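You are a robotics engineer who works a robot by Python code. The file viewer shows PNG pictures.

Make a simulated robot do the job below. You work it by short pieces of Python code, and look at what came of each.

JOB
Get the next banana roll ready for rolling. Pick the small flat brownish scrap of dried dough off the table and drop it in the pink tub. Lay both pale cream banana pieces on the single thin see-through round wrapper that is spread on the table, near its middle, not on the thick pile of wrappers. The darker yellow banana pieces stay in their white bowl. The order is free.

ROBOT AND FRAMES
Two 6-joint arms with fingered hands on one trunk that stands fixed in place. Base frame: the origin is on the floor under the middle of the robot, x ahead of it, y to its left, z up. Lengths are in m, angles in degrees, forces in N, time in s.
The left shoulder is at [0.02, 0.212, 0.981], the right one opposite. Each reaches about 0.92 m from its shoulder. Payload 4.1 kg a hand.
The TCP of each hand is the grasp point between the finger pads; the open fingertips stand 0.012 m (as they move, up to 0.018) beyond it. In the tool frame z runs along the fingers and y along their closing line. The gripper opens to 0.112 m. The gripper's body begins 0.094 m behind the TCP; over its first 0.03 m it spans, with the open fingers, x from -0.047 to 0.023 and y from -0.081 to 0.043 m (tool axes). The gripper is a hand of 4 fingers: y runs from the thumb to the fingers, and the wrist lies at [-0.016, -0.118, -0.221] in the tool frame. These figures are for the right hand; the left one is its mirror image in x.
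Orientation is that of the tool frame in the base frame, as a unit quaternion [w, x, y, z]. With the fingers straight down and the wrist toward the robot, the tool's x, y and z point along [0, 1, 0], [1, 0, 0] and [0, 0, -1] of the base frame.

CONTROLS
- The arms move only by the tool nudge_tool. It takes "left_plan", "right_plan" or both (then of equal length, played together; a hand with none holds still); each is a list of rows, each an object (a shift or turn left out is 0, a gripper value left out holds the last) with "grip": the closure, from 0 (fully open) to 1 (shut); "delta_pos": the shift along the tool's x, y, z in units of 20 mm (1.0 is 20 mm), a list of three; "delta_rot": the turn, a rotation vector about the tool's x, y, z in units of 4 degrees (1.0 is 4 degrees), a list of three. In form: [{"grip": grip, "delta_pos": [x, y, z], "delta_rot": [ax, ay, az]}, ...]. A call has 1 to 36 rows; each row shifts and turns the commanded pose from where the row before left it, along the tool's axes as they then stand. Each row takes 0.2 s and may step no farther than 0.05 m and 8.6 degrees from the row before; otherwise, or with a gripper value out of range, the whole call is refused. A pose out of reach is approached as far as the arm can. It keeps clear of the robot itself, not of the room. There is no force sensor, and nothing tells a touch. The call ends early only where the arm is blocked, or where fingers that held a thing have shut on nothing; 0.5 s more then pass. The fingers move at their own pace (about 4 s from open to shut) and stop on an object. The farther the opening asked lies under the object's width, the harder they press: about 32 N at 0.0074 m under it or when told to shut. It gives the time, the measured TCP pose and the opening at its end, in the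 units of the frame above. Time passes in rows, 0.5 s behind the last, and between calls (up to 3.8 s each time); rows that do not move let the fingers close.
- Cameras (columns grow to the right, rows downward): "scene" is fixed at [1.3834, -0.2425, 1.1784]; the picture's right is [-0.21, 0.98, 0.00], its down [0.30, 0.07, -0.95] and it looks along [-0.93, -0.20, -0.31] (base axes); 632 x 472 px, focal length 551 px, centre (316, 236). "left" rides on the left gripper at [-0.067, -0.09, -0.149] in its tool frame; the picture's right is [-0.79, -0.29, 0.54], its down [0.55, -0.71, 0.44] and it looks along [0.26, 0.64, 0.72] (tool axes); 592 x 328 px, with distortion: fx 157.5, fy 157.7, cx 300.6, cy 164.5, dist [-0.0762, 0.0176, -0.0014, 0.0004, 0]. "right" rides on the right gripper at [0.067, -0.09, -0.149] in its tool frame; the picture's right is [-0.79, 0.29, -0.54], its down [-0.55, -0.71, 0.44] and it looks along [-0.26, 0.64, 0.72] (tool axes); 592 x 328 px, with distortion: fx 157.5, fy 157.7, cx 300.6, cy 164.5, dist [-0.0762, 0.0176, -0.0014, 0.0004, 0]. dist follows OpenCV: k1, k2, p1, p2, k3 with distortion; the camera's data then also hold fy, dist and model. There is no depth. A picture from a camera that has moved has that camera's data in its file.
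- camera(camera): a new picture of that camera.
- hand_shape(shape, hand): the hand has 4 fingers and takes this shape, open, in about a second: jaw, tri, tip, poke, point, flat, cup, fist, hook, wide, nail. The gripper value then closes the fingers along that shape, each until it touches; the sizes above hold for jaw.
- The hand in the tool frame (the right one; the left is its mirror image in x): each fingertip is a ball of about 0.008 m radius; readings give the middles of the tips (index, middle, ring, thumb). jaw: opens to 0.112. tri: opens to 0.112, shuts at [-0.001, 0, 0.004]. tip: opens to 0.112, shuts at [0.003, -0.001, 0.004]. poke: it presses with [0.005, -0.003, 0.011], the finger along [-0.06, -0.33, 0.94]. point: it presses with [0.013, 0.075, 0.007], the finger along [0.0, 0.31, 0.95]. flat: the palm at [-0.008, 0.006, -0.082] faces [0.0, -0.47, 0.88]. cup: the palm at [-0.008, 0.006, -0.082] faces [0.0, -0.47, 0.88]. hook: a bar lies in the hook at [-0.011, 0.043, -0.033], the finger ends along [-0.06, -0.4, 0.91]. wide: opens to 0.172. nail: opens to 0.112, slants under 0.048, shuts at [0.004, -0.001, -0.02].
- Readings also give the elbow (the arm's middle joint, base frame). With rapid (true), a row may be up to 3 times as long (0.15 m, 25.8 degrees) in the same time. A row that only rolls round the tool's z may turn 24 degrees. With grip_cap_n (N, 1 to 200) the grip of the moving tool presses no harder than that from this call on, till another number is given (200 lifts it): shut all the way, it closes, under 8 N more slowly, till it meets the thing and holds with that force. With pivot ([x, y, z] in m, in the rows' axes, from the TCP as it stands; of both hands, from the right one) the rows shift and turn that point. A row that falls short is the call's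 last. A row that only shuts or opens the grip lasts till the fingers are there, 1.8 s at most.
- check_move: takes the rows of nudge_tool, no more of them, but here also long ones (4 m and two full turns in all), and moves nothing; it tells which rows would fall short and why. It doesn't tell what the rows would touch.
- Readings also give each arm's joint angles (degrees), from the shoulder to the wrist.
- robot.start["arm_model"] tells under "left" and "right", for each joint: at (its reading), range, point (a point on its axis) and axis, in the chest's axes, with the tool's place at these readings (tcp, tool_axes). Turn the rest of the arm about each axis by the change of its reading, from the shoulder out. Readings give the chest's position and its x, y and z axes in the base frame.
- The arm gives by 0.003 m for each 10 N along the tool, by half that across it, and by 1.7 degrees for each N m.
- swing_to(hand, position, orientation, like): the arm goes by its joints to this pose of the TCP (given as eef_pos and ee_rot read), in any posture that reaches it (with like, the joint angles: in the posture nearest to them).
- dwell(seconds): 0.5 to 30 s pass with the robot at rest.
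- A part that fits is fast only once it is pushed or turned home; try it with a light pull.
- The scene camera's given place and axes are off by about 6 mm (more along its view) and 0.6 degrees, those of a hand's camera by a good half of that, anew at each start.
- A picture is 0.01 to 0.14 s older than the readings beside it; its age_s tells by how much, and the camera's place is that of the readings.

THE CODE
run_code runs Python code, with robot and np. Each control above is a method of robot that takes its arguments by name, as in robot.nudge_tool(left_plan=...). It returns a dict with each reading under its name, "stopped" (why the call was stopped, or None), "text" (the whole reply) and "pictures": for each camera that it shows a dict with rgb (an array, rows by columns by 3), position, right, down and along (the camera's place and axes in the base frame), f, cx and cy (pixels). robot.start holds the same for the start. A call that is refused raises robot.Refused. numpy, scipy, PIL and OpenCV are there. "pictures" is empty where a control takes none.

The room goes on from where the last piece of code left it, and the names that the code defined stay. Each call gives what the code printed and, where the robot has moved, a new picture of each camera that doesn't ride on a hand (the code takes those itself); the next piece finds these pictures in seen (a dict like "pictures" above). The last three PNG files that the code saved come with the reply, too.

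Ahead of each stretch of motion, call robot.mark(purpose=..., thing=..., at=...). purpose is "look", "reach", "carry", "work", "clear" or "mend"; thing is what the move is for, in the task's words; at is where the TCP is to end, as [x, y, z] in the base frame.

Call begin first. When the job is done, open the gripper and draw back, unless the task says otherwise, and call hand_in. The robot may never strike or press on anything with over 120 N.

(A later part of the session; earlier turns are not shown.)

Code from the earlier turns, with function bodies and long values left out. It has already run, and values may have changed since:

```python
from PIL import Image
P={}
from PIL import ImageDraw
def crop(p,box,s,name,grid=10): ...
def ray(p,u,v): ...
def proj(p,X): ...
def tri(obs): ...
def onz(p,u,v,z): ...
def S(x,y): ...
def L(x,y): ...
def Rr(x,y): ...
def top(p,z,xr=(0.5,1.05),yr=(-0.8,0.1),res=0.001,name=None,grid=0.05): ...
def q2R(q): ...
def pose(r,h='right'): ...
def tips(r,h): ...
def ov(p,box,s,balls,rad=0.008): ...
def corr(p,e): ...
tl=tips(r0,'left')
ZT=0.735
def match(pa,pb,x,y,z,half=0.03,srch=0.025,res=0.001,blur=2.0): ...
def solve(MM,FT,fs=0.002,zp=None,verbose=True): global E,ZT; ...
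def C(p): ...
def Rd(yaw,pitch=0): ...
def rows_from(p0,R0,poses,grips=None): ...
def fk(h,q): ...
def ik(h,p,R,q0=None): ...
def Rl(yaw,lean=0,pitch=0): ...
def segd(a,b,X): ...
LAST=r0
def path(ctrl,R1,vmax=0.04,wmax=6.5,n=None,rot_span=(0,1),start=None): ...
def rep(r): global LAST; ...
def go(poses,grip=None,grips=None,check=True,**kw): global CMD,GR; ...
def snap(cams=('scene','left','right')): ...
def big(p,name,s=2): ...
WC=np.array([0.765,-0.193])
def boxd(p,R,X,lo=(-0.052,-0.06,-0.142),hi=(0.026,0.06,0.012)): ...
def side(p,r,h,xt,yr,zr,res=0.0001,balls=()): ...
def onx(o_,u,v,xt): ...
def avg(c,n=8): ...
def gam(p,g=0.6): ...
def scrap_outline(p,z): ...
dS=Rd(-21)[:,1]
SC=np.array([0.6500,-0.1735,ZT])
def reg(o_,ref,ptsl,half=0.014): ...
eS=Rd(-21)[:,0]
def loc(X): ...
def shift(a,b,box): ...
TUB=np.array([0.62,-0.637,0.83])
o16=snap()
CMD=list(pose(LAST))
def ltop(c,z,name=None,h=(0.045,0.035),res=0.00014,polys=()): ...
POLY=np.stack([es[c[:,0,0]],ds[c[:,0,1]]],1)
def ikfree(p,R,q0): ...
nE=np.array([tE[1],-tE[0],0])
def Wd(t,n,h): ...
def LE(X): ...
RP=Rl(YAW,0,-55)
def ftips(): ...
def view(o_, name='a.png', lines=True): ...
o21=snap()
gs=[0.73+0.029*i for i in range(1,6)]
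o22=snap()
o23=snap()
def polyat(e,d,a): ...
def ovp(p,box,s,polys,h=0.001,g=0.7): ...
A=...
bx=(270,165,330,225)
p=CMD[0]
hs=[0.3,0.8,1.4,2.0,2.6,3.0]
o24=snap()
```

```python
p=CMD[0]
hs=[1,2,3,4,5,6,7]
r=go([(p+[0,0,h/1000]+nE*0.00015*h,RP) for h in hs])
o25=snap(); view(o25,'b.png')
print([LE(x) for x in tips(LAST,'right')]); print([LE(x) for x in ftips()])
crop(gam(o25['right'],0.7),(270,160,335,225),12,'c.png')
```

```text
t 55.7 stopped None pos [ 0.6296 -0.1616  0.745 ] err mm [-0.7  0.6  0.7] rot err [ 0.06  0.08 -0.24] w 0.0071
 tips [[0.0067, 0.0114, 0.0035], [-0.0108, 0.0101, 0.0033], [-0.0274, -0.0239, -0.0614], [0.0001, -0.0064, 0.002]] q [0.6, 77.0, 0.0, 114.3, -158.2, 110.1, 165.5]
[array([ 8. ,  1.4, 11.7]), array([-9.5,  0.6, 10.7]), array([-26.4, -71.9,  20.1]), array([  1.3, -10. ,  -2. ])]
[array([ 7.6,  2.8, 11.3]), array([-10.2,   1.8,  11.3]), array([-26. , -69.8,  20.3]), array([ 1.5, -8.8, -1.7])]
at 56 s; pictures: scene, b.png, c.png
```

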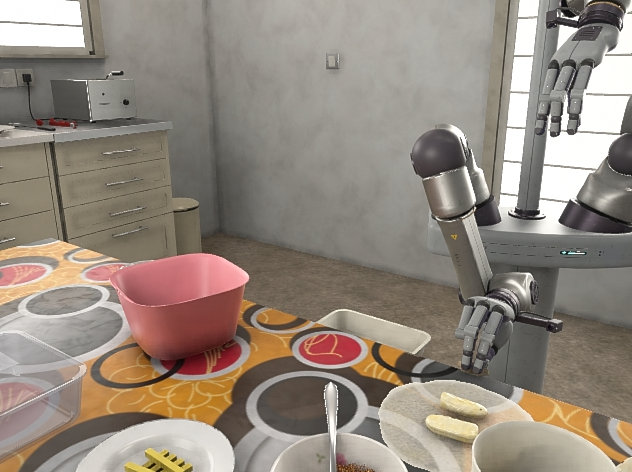

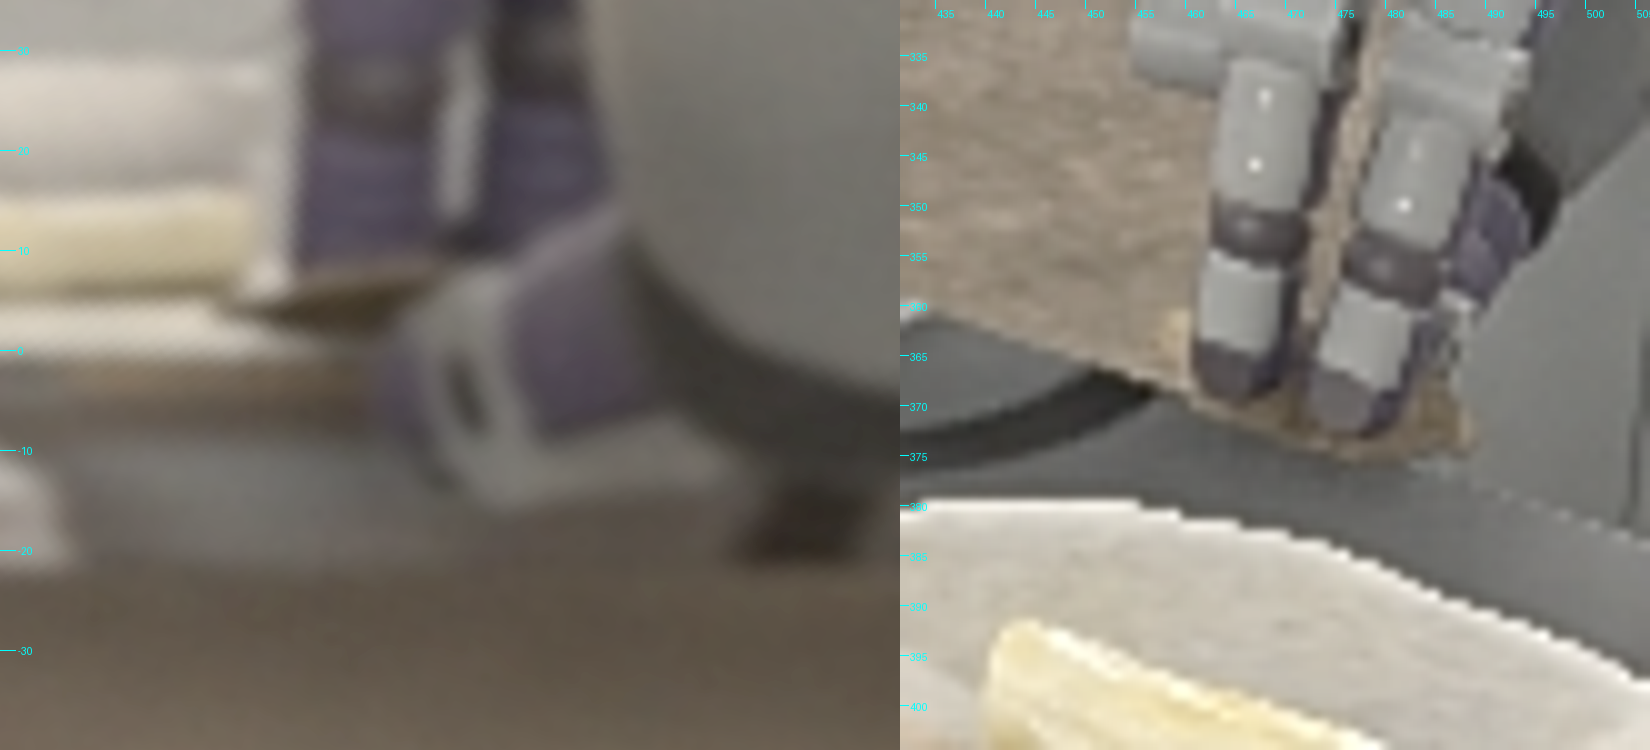

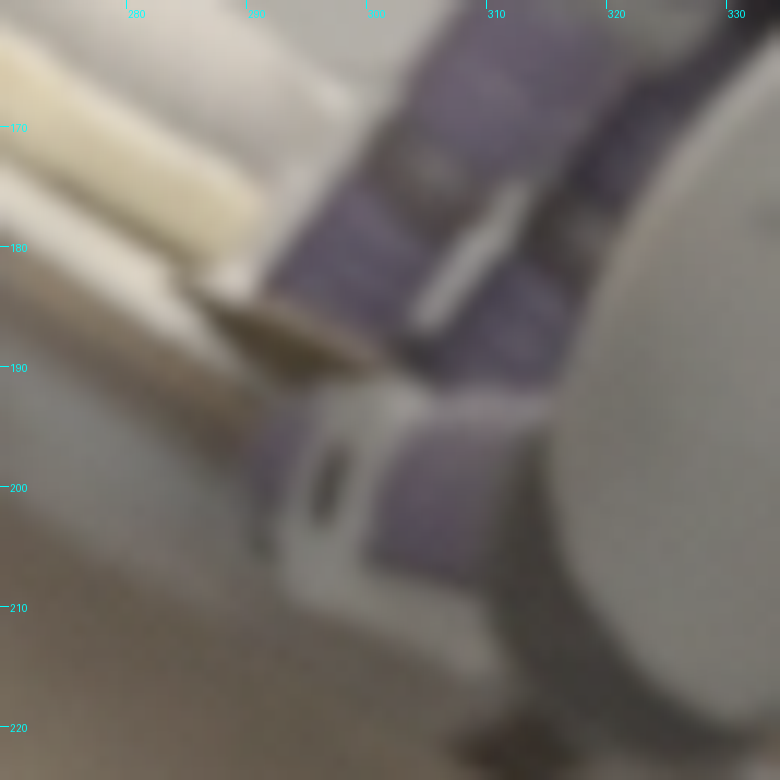

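```python
robot.mark(purpose='carry',thing='scrap of dried dough',at=[0.62,-0.637,0.845])
r=go(path([Wd(1,-7,18),Wd(1,-6,28),Wd(-4,14,38)],RP,n=8))
o26=snap()
crop(gam(o26['right'],0.7),(260,150,345,235),10,'c.png'); crop(gam(o26['scene'],0.75),(425,305,515,400),9,'b.png',10)
print([LE(x) for x in tips(LAST,'right')], 'tub',LE(TUB))
for yaw,pit in [(-35,20),(-35,30),(-45,20),(-45,30),(-55,20),(-55,10)]:
    RT=Rl(yaw,0,-pit); T=np.array([0.62,-0.637,0.845])
    pp=path([Wd(-40,60,100),[0.60,-0.42,0.96],T+[0,0.0,0.12],T],RT,vmax=0.036,rot_span=(0,0.85))
    q=np.array(LAST['right_joint angles']); Q=[]
    for p_,R_ in pp: q,e=ikfree(p_,R_,q); Q.append(q)
    Q=np.array(Q); print(yaw,pit,len(pp),'q6 min',Q[:,5].min().round(),'max step',np.abs(np.diff(Q,axis=0)).max(0).round(),Q[-1].round(),robot.check_move(right_plan=rows_from(*CMD,pp))['text'].split('\n')[0])
print([ (x.round(3).tolist(),LE(x)[1]) for x,_ in pp])
```

```text
t 57.7 stopped None pos [ 0.648  -0.1752  0.7801] err mm [ 0.3 -0.1  1.4] rot err [ 0.06  0.08 -0.24] w 0.007
 tips [[0.0073, 0.01, 0.0033], [-0.0105, 0.0088, 0.0027], [-0.0274, -0.0239, -0.0614], [0.0001, -0.0064, 0.002]] q [0.6, 71.2, 0.0, 115.0, -158.8, 105.5, 163.5]
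[array([ 3.4, 22.7, 45.7]), array([-14.4,  21.6,  45.1]), array([-31.5, -49.6,  55.2]), array([-3.9, 12.3, 33.1])] tub [-438.8  172.3   89.3]
-35 20 23 q6 min 12.0 max step [3. 5. 0. 5. 5. 8. 4.] [  41.   40.    0.   83. -173.   13.  156.] every row is in reach
-35 30 23 q6 min 26.0 max step [3. 4. 0. 5. 3. 7. 2.] [  43.   41.   -0.   88. -186.   28.  168.] right hand would fall short: row 14, 16, 18, 20 (row 14: joint 4 at its end (1 is at the shoulder); short by 0.038 m and 1.0 degrees; another posture of the arm reaches the last pose)
-45 20 23 q6 min 25.0 max step [3. 5. 0. 4. 3. 7. 4.] [  37.   40.   -0.   90. -146.   25.  138.] every row is in reach
-45 30 23 q6 min 37.0 max step [3. 4. 0. 4. 2. 6. 2.] [  38.   41.    0.   94. -163.   38.  154.] every row is in reach
-55 20 23 q6 min 35.0 max step [3. 4. 0. 4. 3. 6. 5.] [  32.   42.    0.   90. -129.   35.  132.] every row is in reach
-55 10 23 q6 min 30.0 max step [2. 5. 0. 5. 7. 7. 8.] [  29.   43.    0.   83. -100.   30.  105.] every row is in reach
[([0.649, -0.177, 0.781], np.float64(15.6)), ([0.651, -0.183, 0.787], np.float64(19.7)), ([0.653, -0.192, 0.796], np.float64(25.4)), ([0.653, -0.206, 0.808], np.float64(31.7)), ([0.653, -0.224, 0.822], np.float64(38.3)), ([0.651, -0.246, 0.836], np.float64(45.1)), ([0.648, -0.27, 0.851], np.float64(52.3)), ([0.645, -0.297, 0.866], np.float64(59.8)), ([0.64, -0.327, 0.88], np.float64(67.8)), ([0.636, -0.359, 0.893], np.float64(76.4)), ([0.632, -0.392, 0.904], np.float64(85.7)), ([0.628, -0.426, 0.913], np.float64(95.6)), ([0.625, -0.46, 0.92], np.float64(106.2)), ([0.622, -0.494, 0.924], np.float64(117.2)), ([0.62, -0.527, 0.925], np.float64(128.6)), ([0.619, -0.558, 0.922], np.float64(139.9)), ([0.618, -0.586, 0.914], np.float64(150.6)), ([0.619, -0.609, 0.902], np.float64(159.8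)), ([0.619, -0.625, 0.886], np.float64(166.6)), ([0.62, -0.633, 0.87], np.float64(170.4)), ([0.62, -0.636, 0.857], np.float64(171.9)), ([0.62, -0.637, 0.848], np.float64(172.3)), ([0.62, -0.637, 0.845], np.float64(172.3))]
at 58 s; pictures: scene, c.png, b.png
```

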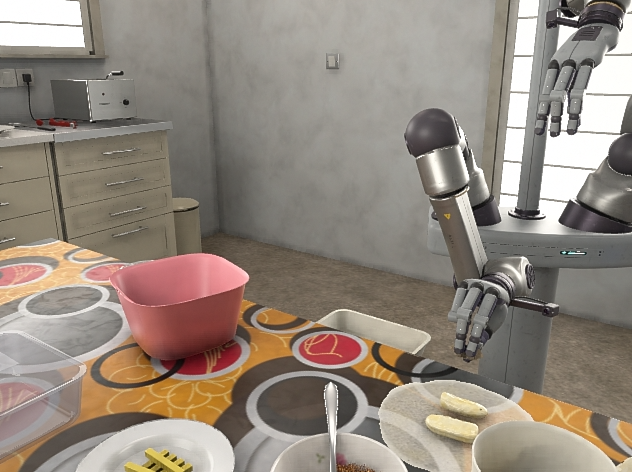

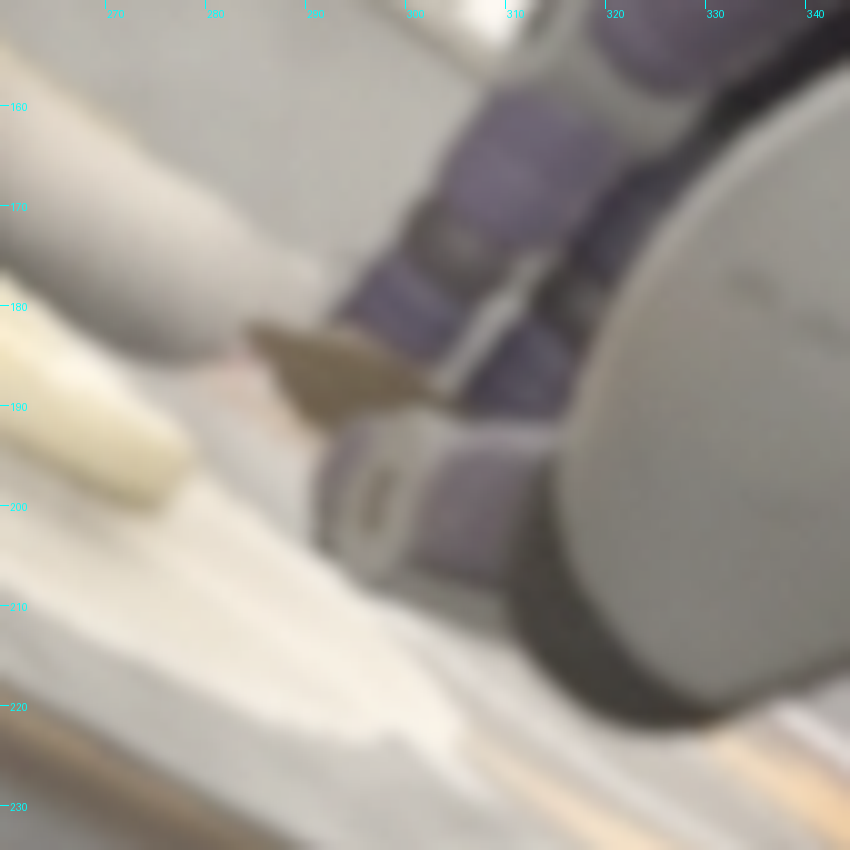

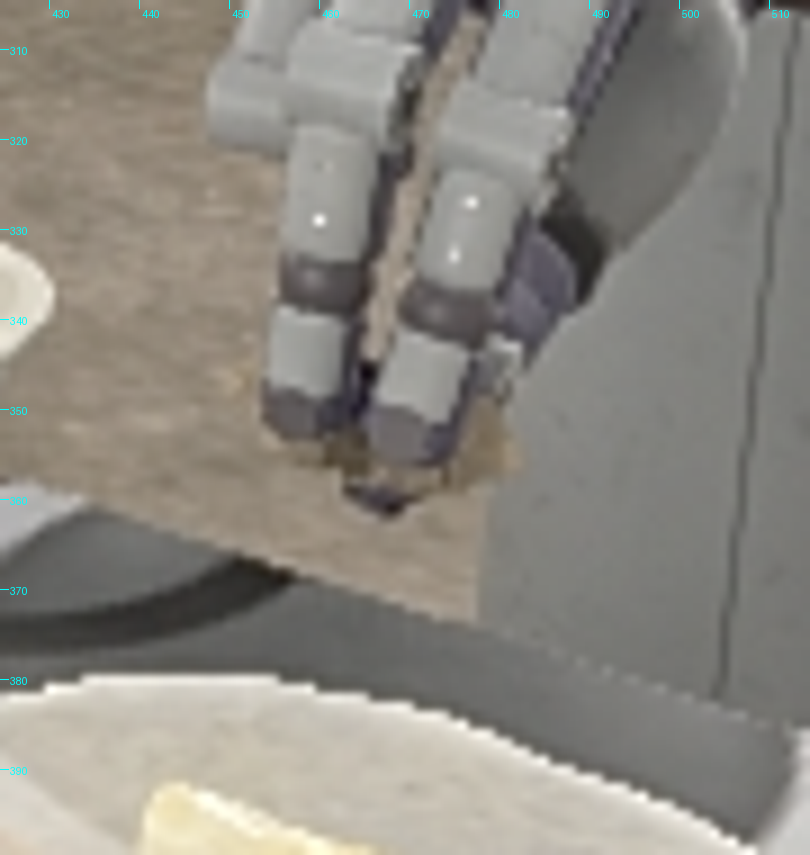

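```python
RT=Rl(-52,0,-12); T=np.array([0.62,-0.637,0.835])
pp=path([Wd(-50,55,100),[0.60,-0.42,0.95],T+[0,0.0,0.125],T],RT,vmax=0.036,rot_span=(0,0.85))
q=np.array(LAST['right_joint angles']); cl=[]
for p_,R_ in pp:
    q,e=ikfree(p_,R_,q); P_=fk('right',q)[2]; cl.append(segd(P_[4],P_[5],tl))
print('left clearance',min(cl),'z over rim',[x.round(3).tolist() for x,_ in pp if -0.62<x[1]<-0.46])
if min(cl)>0.1: r=go(pp)
o27=snap()
big(o27['right'],'a.png'); crop(o27['scene'],(90,150,330,380),4,'b.png',20)
```

```text
left clearance 0.17694550216212787 z over rim [[0.623, -0.463, 0.914], [0.62, -0.497, 0.918], [0.619, -0.53, 0.918], [0.618, -0.561, 0.914], [0.618, -0.588, 0.906], [0.619, -0.61, 0.893]]
t 62.6 stopped None pos [ 0.6192 -0.6381  0.8389] err mm [-0.8 -1.1  3.9] rot err [-0.23 -0.11  0.21] w 0.0051
 tips [[0.0068, 0.009, 0.0043], [-0.011, 0.0079, 0.0037], [-0.0274, -0.0239, -0.0614], [0.0001, -0.0064, 0.002]] q [31.6, 42.5, 0.0, 85.5, -112.2, 27.4, 113.6]
at 63 s; pictures: scene, a.png, b.png
```

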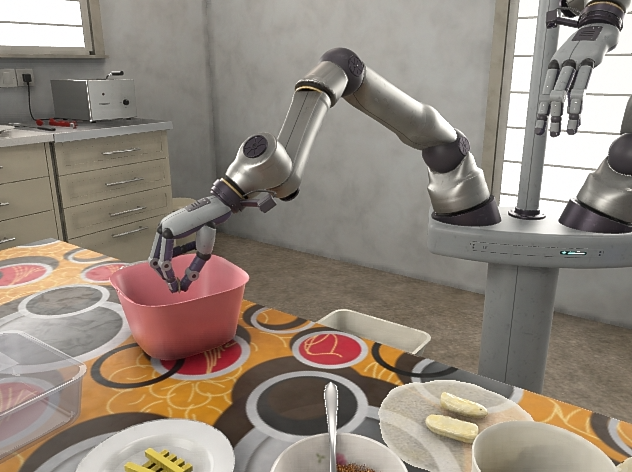

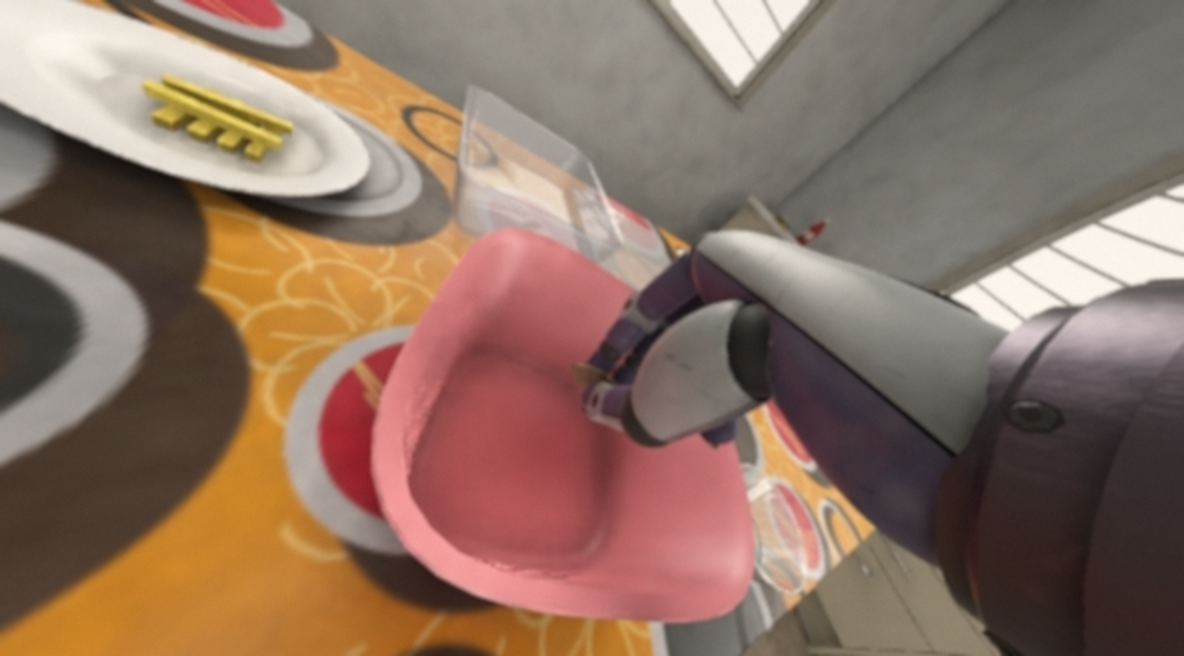

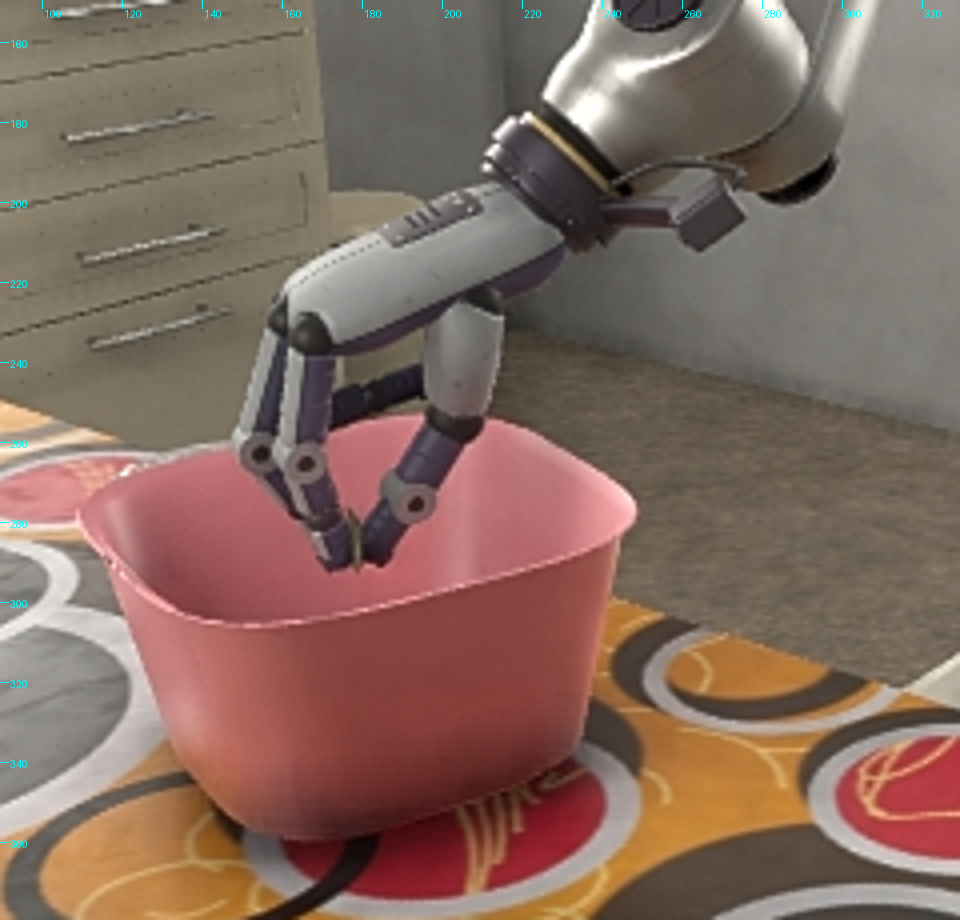

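```python
END=np.array([0.54,-0.55,1.0])
robot.mark(purpose='clear',thing='scrap of dried dough',at=END.tolist())
r=go([tuple(CMD)],grips=[0.7],grip_cap_n=200)
o28=snap()
crop(gam(o28['right'],0.8),(175,105,390,320),4,'a.png',20); crop(o28['scene'],(90,150,330,380),4,'b.png',20)
```

```text
t 64.1 stopped None pos [ 0.6191 -0.638   0.8391] err mm [-0.9 -1.   4.1] rot err [-0.23 -0.11  0.21] w 0.0333
 tips [[0.008, 0.0241, 0.0041], [-0.011, 0.0242, 0.0038], [-0.0267, -0.0218, -0.0463], [0.0001, -0.0247, 0.0032]] q [31.6, 42.5, 0.0, 85.5, -112.2, 27.4, 113.6]
at 64 s; pictures: scene, a.png, b.png
```

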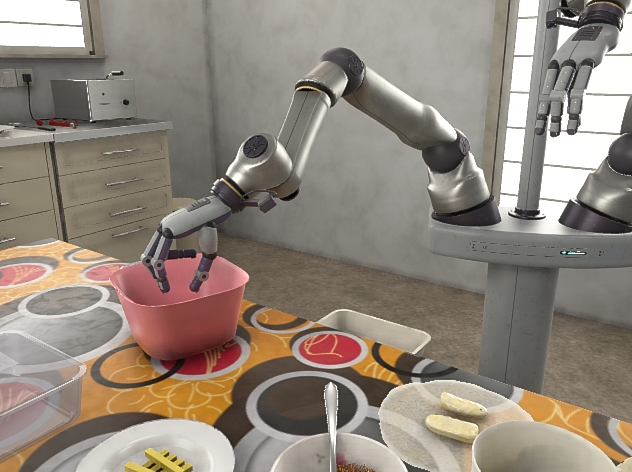

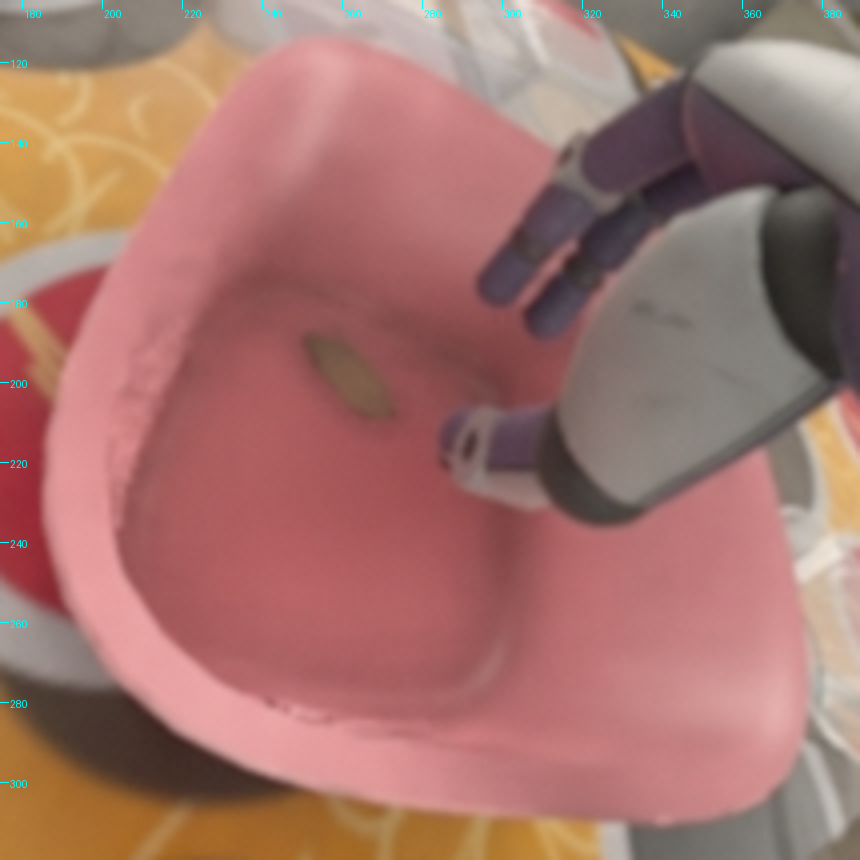

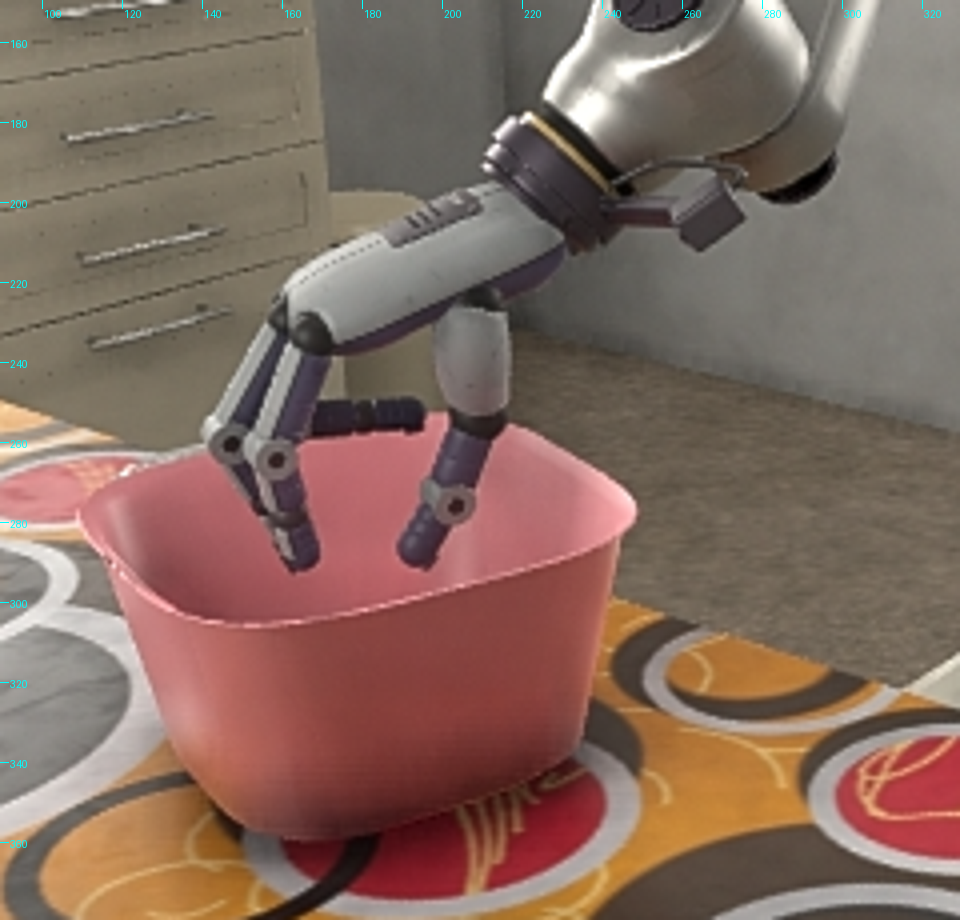

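```python
r=go(path([CMD[0]+[0,0,0.11],END],RT,n=12),grip=0.0)
o29=snap()
big(o29['right'],'a.png')
Image.fromarray(np.hstack([P['scene']['rgb'],o29['scene']['rgb']])).save('b.png')
row=[]
for c in ['scene','left']:
    top(C(o29[c]),ZT+0.008,xr=(0.64,0.89),yr=(-0.31,-0.07),res=0.0005,name='c.png',grid=0.02); row.append(np.array(Image.open('c.png')))
Image.fromarray(np.hstack(row)).save('c.png')
for n,(u,v) in [('A',(463,405)),('B',(452,428))]:
    X=onz(C(o29['scene']),u,v,ZT+0.009); print(n,X.round(3),'from wrapper middle',np.linalg.norm(X[:2]-WC).round(3))
```

```text
t 67.1 stopped None pos [ 0.5408 -0.5492  1.0017] err mm [0.8 0.8 1.7] rot err [-0.34 -0.14  0.2 ] w 0.1108
 tips [[0.0117, 0.063, 0.0045], [-0.0106, 0.0646, 0.0036], [-0.0267, -0.0213, -0.0454], [-0.0004, -0.0644, 0.0016]] q [18.6, 16.6, 0.0, 106.7, -93.5, 36.8, 100.6]
A [ 0.739 -0.184  0.75 ] from wrapper middle 0.027
B [ 0.791 -0.199  0.75 ] from wrapper middle 0.027
at 67 s; pictures: scene, a.png, b.png, c.png
```

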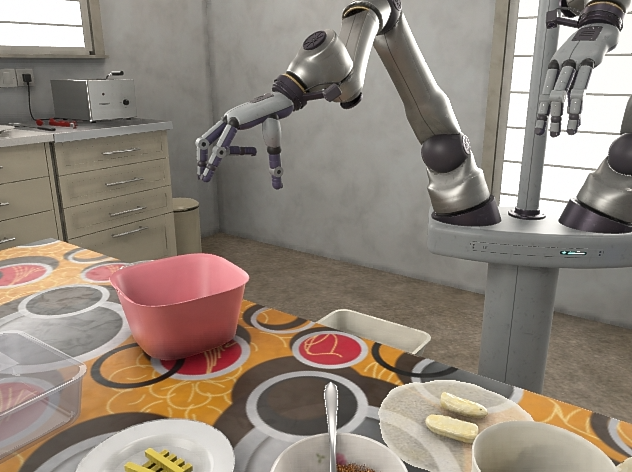

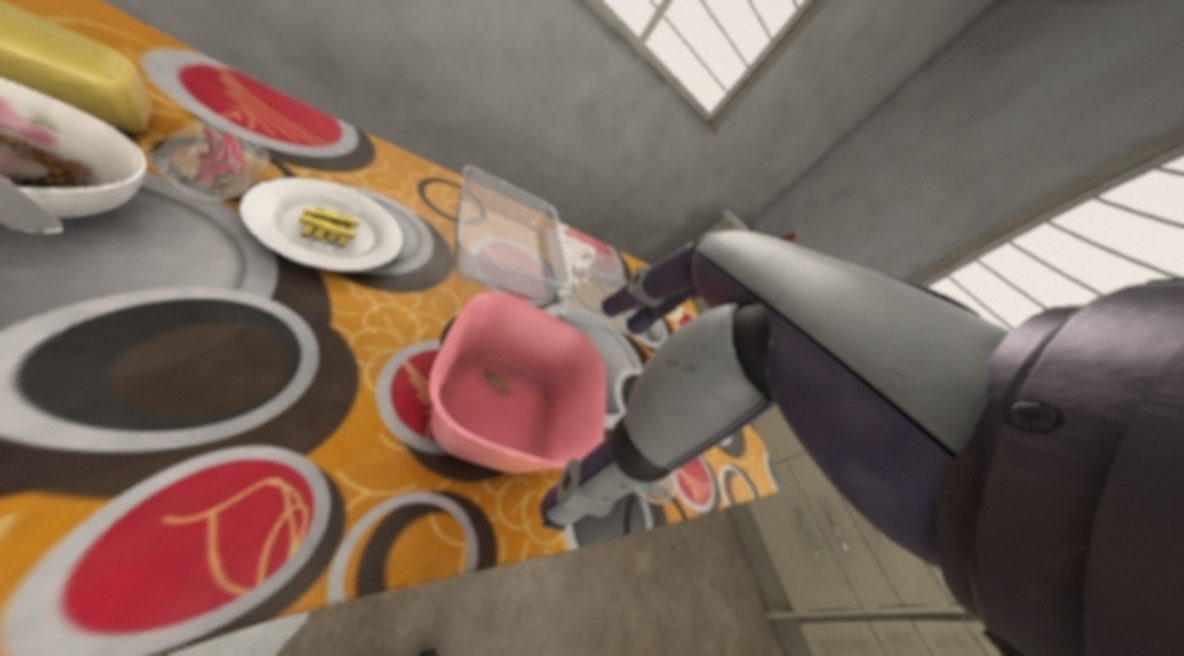

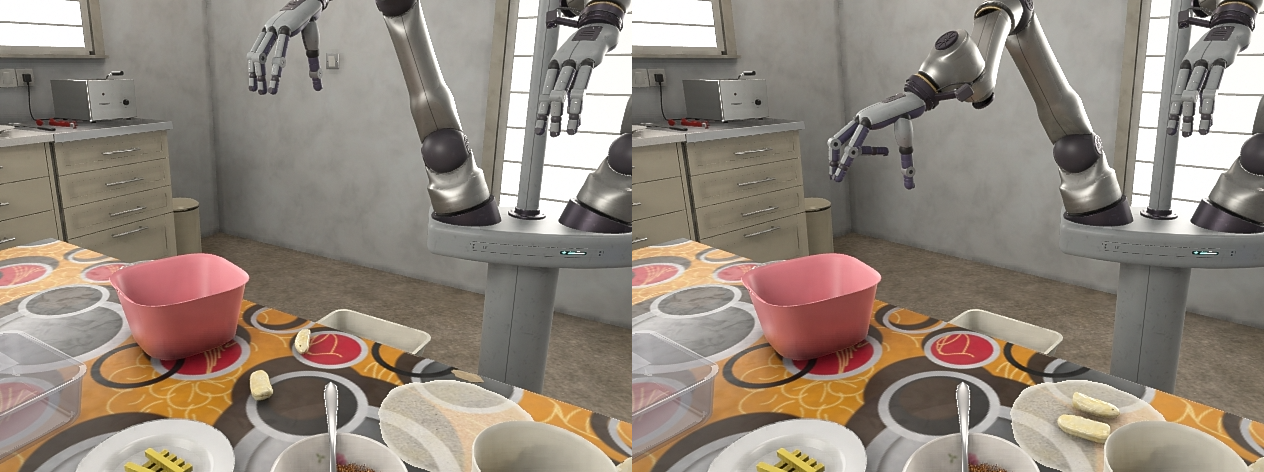

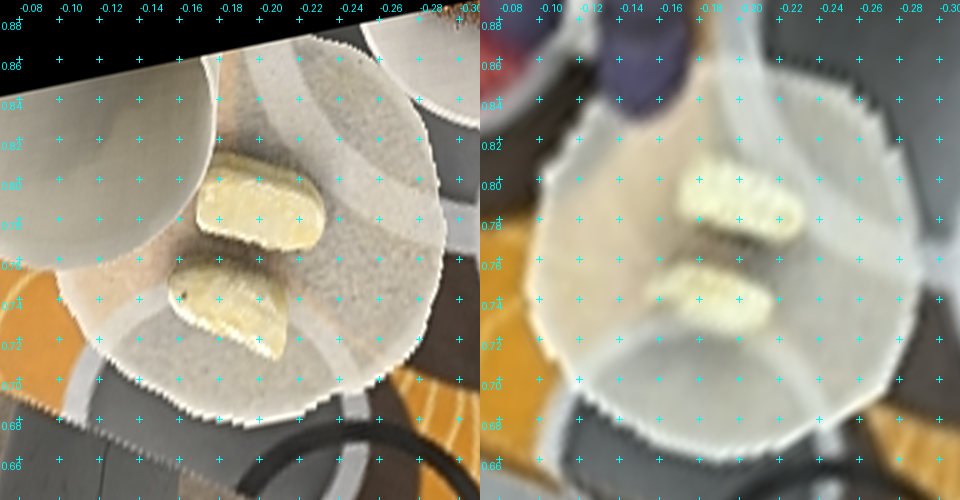

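Request:
hand_in()

```text
Handed in.
```

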